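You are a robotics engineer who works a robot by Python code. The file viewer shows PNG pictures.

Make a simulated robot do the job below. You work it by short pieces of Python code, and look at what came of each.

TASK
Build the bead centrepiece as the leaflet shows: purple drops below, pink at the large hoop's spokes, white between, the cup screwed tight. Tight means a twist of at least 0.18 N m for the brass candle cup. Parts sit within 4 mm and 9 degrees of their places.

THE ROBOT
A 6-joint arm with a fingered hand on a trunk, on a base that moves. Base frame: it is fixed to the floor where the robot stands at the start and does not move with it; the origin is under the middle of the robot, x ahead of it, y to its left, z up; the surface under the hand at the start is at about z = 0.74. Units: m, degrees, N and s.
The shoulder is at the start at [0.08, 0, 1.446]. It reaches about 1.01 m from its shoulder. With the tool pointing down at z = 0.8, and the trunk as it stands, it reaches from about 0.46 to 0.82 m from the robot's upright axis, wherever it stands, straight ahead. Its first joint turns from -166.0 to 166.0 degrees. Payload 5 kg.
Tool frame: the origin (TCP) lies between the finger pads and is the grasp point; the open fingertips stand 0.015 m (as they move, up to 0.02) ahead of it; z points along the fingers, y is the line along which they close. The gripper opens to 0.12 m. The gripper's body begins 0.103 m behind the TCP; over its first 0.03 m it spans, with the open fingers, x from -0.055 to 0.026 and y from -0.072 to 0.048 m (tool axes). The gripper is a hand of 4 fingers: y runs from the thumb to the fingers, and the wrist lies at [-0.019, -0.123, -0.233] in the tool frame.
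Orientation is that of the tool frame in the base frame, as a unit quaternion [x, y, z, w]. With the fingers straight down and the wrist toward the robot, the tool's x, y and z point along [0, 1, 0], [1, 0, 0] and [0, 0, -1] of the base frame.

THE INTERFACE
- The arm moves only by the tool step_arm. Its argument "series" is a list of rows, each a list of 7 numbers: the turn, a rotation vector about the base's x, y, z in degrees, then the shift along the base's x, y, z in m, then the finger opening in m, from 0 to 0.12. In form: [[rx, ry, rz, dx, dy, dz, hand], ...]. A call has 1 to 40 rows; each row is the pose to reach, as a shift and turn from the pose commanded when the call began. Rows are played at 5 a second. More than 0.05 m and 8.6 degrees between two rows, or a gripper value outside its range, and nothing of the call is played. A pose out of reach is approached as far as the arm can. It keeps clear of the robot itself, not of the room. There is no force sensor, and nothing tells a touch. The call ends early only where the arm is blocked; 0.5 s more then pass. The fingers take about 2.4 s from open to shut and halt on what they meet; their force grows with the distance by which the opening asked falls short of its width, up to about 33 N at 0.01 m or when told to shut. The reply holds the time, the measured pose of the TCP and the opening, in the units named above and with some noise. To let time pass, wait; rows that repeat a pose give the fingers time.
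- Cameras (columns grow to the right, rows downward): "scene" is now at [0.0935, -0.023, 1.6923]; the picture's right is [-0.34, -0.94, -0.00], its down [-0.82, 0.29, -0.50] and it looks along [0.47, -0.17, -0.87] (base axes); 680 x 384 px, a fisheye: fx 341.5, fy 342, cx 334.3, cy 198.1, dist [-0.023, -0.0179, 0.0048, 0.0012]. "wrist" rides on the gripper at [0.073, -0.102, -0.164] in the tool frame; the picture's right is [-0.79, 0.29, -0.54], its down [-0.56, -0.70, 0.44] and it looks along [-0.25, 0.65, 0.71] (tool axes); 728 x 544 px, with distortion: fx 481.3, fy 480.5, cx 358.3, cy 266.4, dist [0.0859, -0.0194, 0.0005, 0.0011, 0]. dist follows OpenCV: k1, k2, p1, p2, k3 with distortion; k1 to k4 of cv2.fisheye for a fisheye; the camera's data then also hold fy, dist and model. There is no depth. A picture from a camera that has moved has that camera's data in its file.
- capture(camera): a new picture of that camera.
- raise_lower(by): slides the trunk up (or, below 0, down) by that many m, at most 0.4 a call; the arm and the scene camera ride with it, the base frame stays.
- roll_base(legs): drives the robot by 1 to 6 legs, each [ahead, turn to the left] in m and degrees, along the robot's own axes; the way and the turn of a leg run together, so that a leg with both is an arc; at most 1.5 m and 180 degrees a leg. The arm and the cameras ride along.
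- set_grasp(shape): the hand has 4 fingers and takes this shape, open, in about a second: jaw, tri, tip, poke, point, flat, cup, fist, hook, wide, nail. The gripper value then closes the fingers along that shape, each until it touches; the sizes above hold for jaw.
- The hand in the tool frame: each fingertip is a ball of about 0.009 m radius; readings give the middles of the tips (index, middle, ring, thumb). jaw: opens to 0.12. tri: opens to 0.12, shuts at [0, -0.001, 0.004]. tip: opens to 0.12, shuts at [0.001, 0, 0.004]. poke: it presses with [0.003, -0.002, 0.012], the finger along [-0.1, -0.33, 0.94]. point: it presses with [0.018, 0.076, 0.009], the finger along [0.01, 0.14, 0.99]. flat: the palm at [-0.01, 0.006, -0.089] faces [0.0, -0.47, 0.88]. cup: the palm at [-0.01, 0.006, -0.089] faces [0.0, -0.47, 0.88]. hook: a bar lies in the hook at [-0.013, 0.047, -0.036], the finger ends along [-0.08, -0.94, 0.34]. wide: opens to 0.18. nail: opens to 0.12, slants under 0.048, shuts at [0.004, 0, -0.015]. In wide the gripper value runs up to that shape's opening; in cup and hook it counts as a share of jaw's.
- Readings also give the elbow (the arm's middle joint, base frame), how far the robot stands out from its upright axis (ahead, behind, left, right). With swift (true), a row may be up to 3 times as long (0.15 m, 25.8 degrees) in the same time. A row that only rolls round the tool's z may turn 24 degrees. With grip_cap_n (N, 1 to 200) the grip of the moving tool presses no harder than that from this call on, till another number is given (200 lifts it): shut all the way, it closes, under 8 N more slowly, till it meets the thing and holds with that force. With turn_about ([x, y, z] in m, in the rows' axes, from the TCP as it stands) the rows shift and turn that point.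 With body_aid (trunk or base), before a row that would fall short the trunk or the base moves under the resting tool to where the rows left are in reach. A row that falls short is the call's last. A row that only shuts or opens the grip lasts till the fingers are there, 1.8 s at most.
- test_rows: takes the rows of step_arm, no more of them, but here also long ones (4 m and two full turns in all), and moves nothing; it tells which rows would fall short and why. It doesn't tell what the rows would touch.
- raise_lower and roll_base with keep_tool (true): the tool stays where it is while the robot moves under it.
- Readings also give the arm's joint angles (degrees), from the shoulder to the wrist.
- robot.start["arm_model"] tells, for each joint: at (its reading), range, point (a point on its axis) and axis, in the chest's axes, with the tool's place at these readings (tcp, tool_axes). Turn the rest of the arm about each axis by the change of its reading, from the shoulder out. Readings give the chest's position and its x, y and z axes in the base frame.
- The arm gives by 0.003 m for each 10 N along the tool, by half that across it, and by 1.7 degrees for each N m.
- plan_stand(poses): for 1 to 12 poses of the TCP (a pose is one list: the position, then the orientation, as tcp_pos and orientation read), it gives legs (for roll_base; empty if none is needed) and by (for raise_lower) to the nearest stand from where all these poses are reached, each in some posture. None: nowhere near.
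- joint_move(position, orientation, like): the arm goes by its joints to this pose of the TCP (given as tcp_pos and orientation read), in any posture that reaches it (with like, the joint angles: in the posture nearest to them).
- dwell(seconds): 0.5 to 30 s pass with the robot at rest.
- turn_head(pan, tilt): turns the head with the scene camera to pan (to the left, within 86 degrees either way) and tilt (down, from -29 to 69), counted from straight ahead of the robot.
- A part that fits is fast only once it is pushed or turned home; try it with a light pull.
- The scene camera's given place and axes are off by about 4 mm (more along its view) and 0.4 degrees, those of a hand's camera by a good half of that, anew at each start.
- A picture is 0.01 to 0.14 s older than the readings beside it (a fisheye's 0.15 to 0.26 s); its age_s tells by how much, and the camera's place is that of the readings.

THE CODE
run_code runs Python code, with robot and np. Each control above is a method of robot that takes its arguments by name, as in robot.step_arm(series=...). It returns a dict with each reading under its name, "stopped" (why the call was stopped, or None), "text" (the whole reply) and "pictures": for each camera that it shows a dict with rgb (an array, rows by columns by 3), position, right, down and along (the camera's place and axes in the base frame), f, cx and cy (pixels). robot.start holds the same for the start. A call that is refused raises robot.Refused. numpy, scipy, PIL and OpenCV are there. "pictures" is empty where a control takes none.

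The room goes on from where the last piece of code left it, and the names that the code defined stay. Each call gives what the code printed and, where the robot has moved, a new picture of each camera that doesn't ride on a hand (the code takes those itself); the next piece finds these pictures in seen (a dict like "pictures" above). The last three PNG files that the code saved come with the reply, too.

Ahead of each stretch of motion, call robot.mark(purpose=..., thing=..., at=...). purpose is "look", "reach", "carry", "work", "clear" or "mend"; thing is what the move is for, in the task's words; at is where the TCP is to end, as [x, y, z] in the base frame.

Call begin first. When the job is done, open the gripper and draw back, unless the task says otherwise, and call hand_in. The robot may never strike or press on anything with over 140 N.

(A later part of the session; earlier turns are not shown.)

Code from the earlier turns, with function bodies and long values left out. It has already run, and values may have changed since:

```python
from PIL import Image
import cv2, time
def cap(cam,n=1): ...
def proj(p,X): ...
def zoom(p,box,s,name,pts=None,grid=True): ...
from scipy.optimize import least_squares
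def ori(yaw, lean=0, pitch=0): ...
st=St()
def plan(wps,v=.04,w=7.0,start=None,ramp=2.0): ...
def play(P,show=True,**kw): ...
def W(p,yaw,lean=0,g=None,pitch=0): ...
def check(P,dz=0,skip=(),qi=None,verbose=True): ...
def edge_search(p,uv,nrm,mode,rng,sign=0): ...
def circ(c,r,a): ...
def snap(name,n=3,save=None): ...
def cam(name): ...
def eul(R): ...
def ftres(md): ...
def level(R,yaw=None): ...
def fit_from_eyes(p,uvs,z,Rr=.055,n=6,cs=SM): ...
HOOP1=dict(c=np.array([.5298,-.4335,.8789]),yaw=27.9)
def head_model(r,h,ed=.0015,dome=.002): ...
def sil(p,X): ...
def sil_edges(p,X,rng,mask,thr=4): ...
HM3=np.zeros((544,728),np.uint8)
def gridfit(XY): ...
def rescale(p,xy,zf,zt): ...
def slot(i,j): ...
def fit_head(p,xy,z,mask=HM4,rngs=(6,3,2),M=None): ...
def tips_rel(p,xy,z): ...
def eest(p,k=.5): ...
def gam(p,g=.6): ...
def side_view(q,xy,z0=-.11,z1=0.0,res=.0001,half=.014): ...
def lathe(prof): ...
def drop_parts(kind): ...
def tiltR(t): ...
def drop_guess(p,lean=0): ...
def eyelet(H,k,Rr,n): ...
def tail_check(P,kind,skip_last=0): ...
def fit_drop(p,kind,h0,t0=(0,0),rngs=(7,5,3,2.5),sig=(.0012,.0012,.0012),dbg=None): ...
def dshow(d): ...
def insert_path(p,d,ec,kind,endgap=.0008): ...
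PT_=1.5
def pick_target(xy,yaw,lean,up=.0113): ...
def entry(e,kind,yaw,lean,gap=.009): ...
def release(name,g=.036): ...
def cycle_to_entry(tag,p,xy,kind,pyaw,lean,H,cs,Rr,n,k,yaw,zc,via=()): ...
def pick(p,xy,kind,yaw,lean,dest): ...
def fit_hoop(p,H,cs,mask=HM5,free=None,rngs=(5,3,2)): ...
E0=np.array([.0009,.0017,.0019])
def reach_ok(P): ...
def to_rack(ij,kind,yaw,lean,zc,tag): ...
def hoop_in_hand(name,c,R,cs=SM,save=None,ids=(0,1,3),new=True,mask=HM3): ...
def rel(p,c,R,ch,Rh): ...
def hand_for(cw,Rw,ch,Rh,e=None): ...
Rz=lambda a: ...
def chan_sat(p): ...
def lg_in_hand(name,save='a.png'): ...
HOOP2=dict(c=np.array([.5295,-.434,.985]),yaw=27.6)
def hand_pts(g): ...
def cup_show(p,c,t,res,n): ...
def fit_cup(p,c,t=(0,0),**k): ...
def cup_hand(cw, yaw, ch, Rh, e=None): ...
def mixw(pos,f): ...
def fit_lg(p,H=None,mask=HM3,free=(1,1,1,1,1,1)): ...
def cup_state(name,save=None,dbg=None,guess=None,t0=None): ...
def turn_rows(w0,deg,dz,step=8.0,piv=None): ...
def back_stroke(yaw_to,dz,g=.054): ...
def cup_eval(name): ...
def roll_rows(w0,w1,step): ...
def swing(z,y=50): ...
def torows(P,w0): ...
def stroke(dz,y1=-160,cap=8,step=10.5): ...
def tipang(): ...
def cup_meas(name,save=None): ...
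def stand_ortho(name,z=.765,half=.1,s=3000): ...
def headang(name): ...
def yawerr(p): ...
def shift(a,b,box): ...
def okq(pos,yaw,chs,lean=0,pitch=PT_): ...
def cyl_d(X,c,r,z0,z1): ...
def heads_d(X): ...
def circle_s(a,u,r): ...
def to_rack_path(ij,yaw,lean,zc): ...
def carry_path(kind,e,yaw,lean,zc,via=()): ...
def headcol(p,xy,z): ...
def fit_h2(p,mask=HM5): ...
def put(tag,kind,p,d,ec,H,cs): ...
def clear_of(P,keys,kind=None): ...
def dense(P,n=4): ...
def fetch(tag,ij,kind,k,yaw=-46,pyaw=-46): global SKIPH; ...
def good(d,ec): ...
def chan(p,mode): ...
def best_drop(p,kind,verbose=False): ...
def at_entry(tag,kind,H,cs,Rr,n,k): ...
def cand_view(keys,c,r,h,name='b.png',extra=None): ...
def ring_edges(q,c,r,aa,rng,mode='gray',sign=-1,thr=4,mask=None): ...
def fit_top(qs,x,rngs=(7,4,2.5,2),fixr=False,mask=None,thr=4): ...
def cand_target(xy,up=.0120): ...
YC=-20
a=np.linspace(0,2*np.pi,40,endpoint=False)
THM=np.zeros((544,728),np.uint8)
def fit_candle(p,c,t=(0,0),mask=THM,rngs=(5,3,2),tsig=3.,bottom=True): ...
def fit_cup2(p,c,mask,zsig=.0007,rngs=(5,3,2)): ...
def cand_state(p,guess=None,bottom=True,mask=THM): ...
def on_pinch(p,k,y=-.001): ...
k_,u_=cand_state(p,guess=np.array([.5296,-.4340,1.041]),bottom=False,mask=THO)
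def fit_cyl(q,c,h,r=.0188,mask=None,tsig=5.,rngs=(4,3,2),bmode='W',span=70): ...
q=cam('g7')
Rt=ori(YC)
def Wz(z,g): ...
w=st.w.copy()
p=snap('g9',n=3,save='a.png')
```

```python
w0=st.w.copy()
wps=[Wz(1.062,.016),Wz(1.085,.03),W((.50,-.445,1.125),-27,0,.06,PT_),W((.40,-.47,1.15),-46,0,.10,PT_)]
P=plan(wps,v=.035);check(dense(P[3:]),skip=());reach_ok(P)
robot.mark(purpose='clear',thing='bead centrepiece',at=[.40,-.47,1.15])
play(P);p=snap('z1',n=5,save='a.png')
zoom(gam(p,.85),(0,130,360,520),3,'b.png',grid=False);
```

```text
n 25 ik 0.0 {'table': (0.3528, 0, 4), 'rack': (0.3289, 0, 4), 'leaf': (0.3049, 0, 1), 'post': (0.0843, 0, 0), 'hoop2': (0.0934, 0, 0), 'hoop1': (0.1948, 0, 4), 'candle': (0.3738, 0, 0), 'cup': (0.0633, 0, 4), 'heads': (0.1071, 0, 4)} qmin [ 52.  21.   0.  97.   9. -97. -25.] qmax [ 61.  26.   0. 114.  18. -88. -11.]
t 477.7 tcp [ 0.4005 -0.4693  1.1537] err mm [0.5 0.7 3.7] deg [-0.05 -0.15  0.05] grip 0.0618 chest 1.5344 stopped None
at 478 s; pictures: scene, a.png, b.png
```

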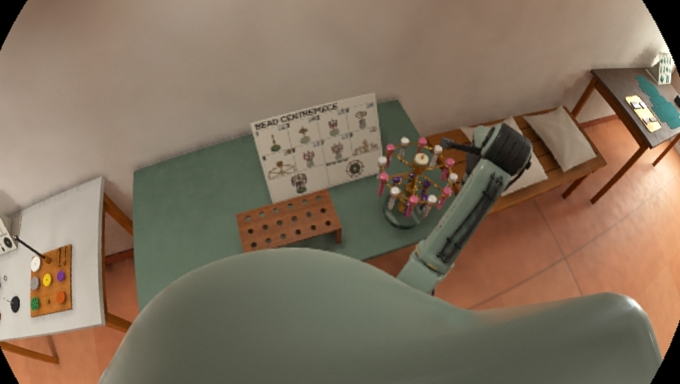

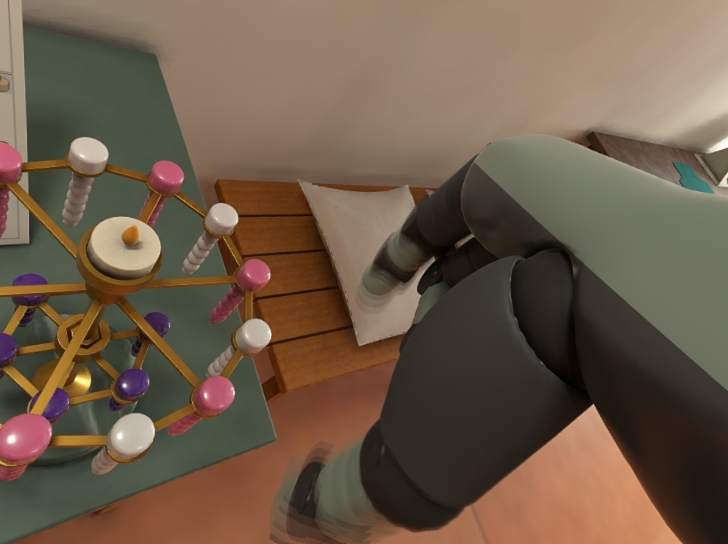

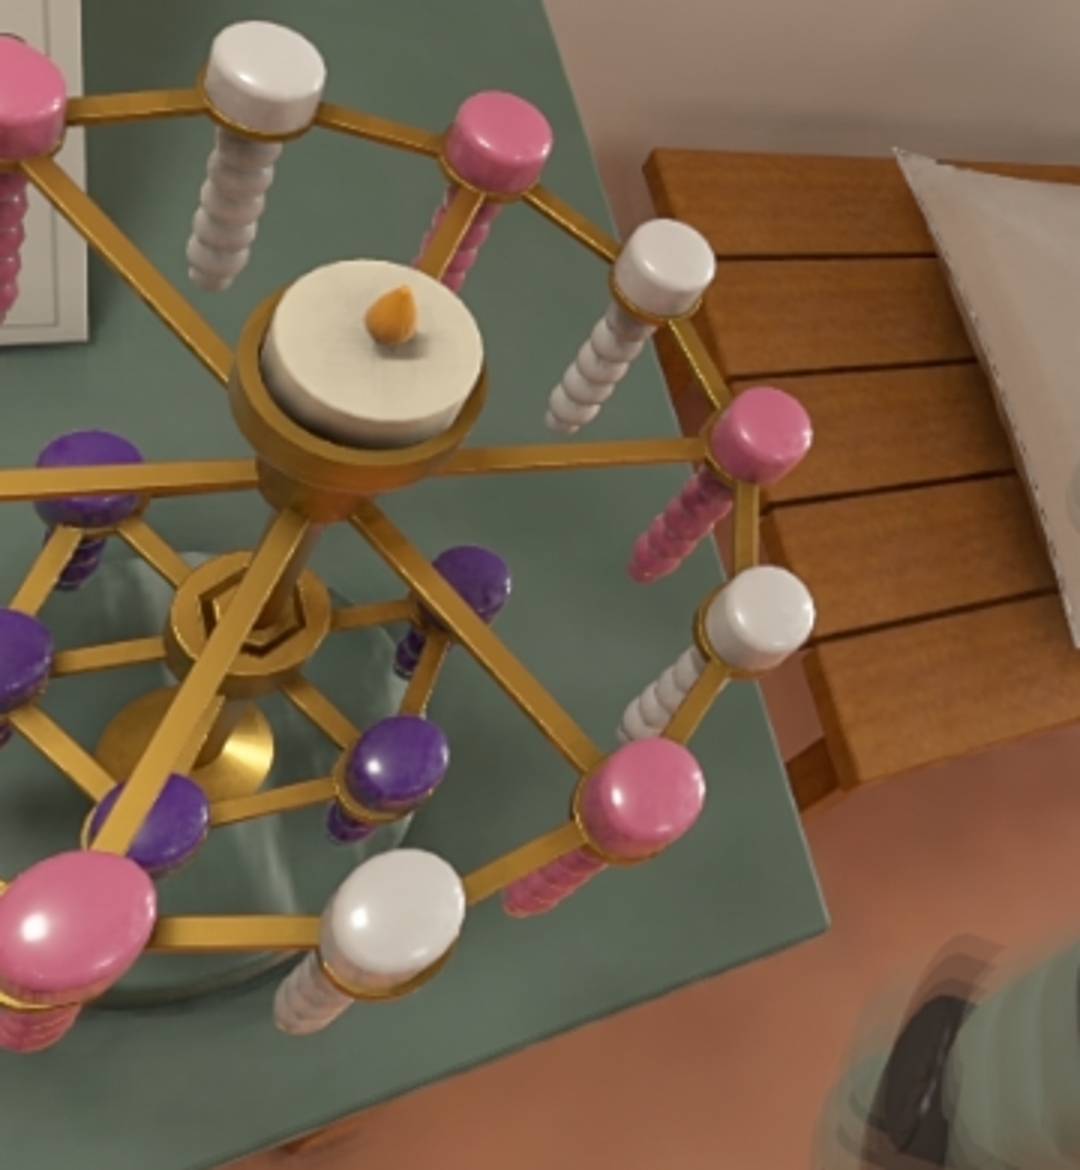

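```python
p=snap('z2',n=5);print(st.rd['grip_width'])
for k in range(12):
    e=eyelet(HOOP2,k,.1045,12);o=[]
    for nme in ('z2','g7','g3'):
        q=cam(nme);u=proj(q,e[None]+[0,0,.008])[0]
        if 25<u[0]<700 and 25<u[1]<520 and HM3[int(u[1]),int(u[0])]==0:
            xy,res,n=fit_head(q,e[:2],e[2],mask=HM3);o.append((nme,((xy-e[:2])*1e3).round(1).tolist(),round(res,2),n))
    print(k,'pink' if k%2==0 else 'white',o)
for j in range(6):
    e=eyelet(HOOP1,j,.055,6);o=[]
    for nme in ('z2','g7','w4_en'):
        q=cam(nme);u=proj(q,e[None]+[0,0,.008])[0]
        if 25<u[0]<290 and 25<u[1]<520:
            xy,res,n=fit_head(q,e[:2],e[2],mask=HM3);o.append((nme,((xy-e[:2])*1e3).round(1).tolist(),round(res,2),n))
    print('purple',j,o)
Z=np.zeros((544,728),np.uint8)
kk=fit_candle(p,np.array([.5303,-.434,1.0405]),mask=Z,bottom=False,tsig=1.)
M=Z.copy();cv2.fillPoly(M,[cv2.convexHull(proj(p,np.r_[circ(kk['c'],.0188,a),circ(kk['c']-[0,0,.01],.0188,a)]).astype(np.int32))],1);M=cv2.dilate(M,np.ones((3,3),np.uint8))
uu=fit_cup2(p,np.array([.5302,-.434,1.0305]),M);print('candle',kk['c'],kk['t'].round(1),kk['res'],'cup',uu['c'],uu['res'],'top-rim',((kk['c']-uu['c'])*1e3).round(1))
print(fit_h2(p)[0],eul(fit_h2(p)[1]))
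s=cap('scene',4);zoom(gam(s,.85),(220,80,480,270),4.5,'b.png',grid=False);
```

```text
0.0618
0 pink [('g7', [-2.4, 0.2], 0.28, 45), ('g3', [-1.7, -0.0], 0.24, 43)]
1 white [('g7', [-0.8, 0.2], 0.3, 38), ('g3', [-0.3, -0.2], 0.23, 37)]
2 pink [('g7', [-1.9, 0.8], 0.36, 46), ('g3', [-1.5, 0.5], 0.27, 47)]
3 white [('g7', [-0.5, 1.4], 0.25, 26), ('g3', [-0.2, 1.0], 0.24, 28)]
4 pink []
5 white [('z2', [-0.1, 1.3], 0.21, 44)]
6 pink [('z2', [-1.5, 0.2], 0.2, 41)]
7 white [('z2', [-1.7, -0.1], 0.19, 48)]
8 pink [('z2', [-2.8, 0.4], 0.24, 48)]
9 white [('z2', [-1.8, 1.3], 0.21, 45)]
10 pink [('z2', [-2.5, 0.2], 0.13, 44)]
11 white [('z2', [-3.4, 0.4], 0.03, 48), ('g7', [-2.5, 0.9], 0.26, 48), ('g3', [-2.0, 0.6], 0.25, 48)]
purple 0 [('z2', [-1.7, 2.0], 0.3, 37), ('g7', [-0.7, 2.1], 0.3, 39), ('w4_en', [-1.6, 2.1], 0.61, 23)]
purple 1 [('g7', [0.3, -0.9], 0.26, 45), ('w4_en', [-0.8, 0.5], 0.24, 47)]
purple 2 [('z2', [-1.4, 1.4], 0.49, 31), ('w4_en', [-1.2, 3.4], 0.44, 30)]
purple 3 [('z2', [-0.5, -0.6], 0.24, 46), ('w4_en', [-0.3, 1.1], 0.28, 45)]
purple 4 [('z2', [-0.9, 0.2], 0.32, 41), ('w4_en', [-0.7, 0.8], 0.48, 31)]
purple 5 [('z2', [-0.4, -1.4], 0.63, 20), ('g7', [-0.2, -0.7], 0.18, 15), ('w4_en', [-4.1, 2.0], 0.52, 30)]
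candle [ 0.5297 -0.4343  1.0417] [-0.   0.7] 0.01 cup [ 0.5298 -0.4341  1.0301] 0.24 top-rim [-0.1 -0.1 11.6]
[ 0.5287 -0.4333  0.9843] [ 0.    0.   25.13]
at 478 s; pictures: b.png
```

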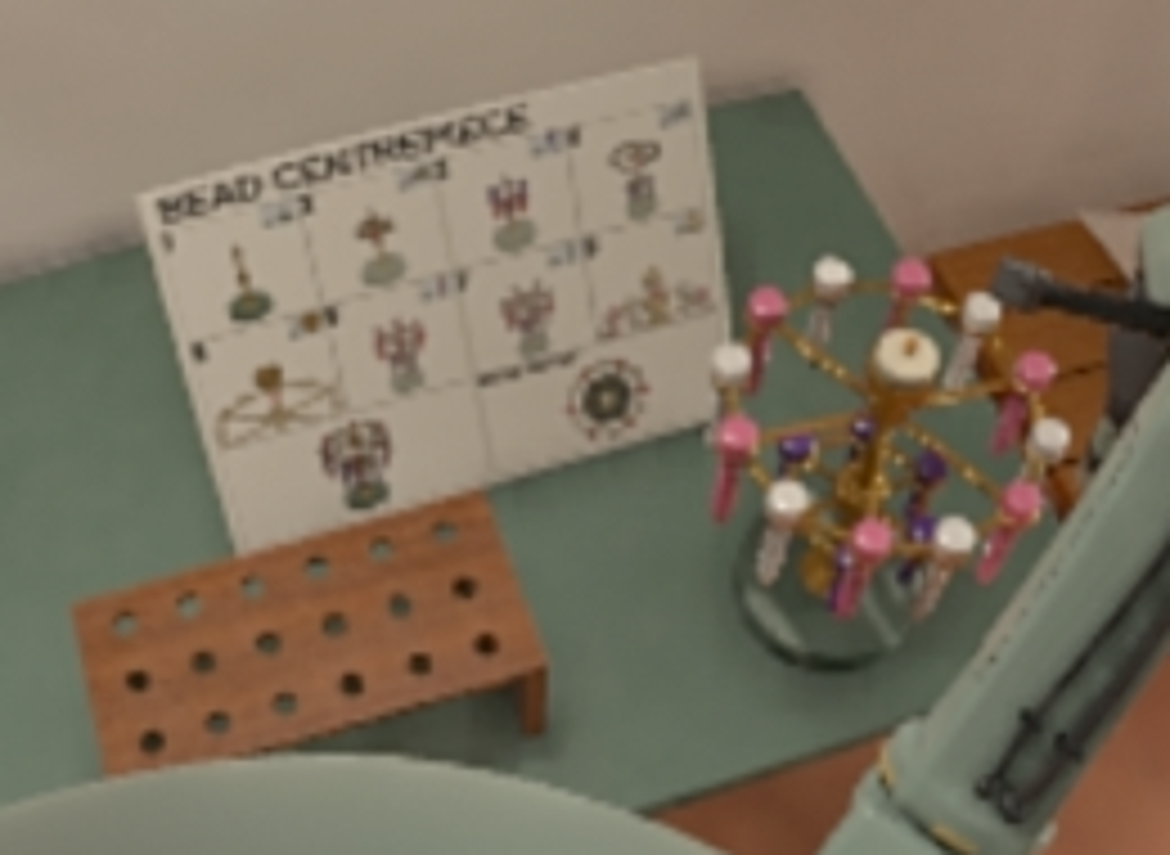

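Request:
hand_in()

```text
Handed in.
```

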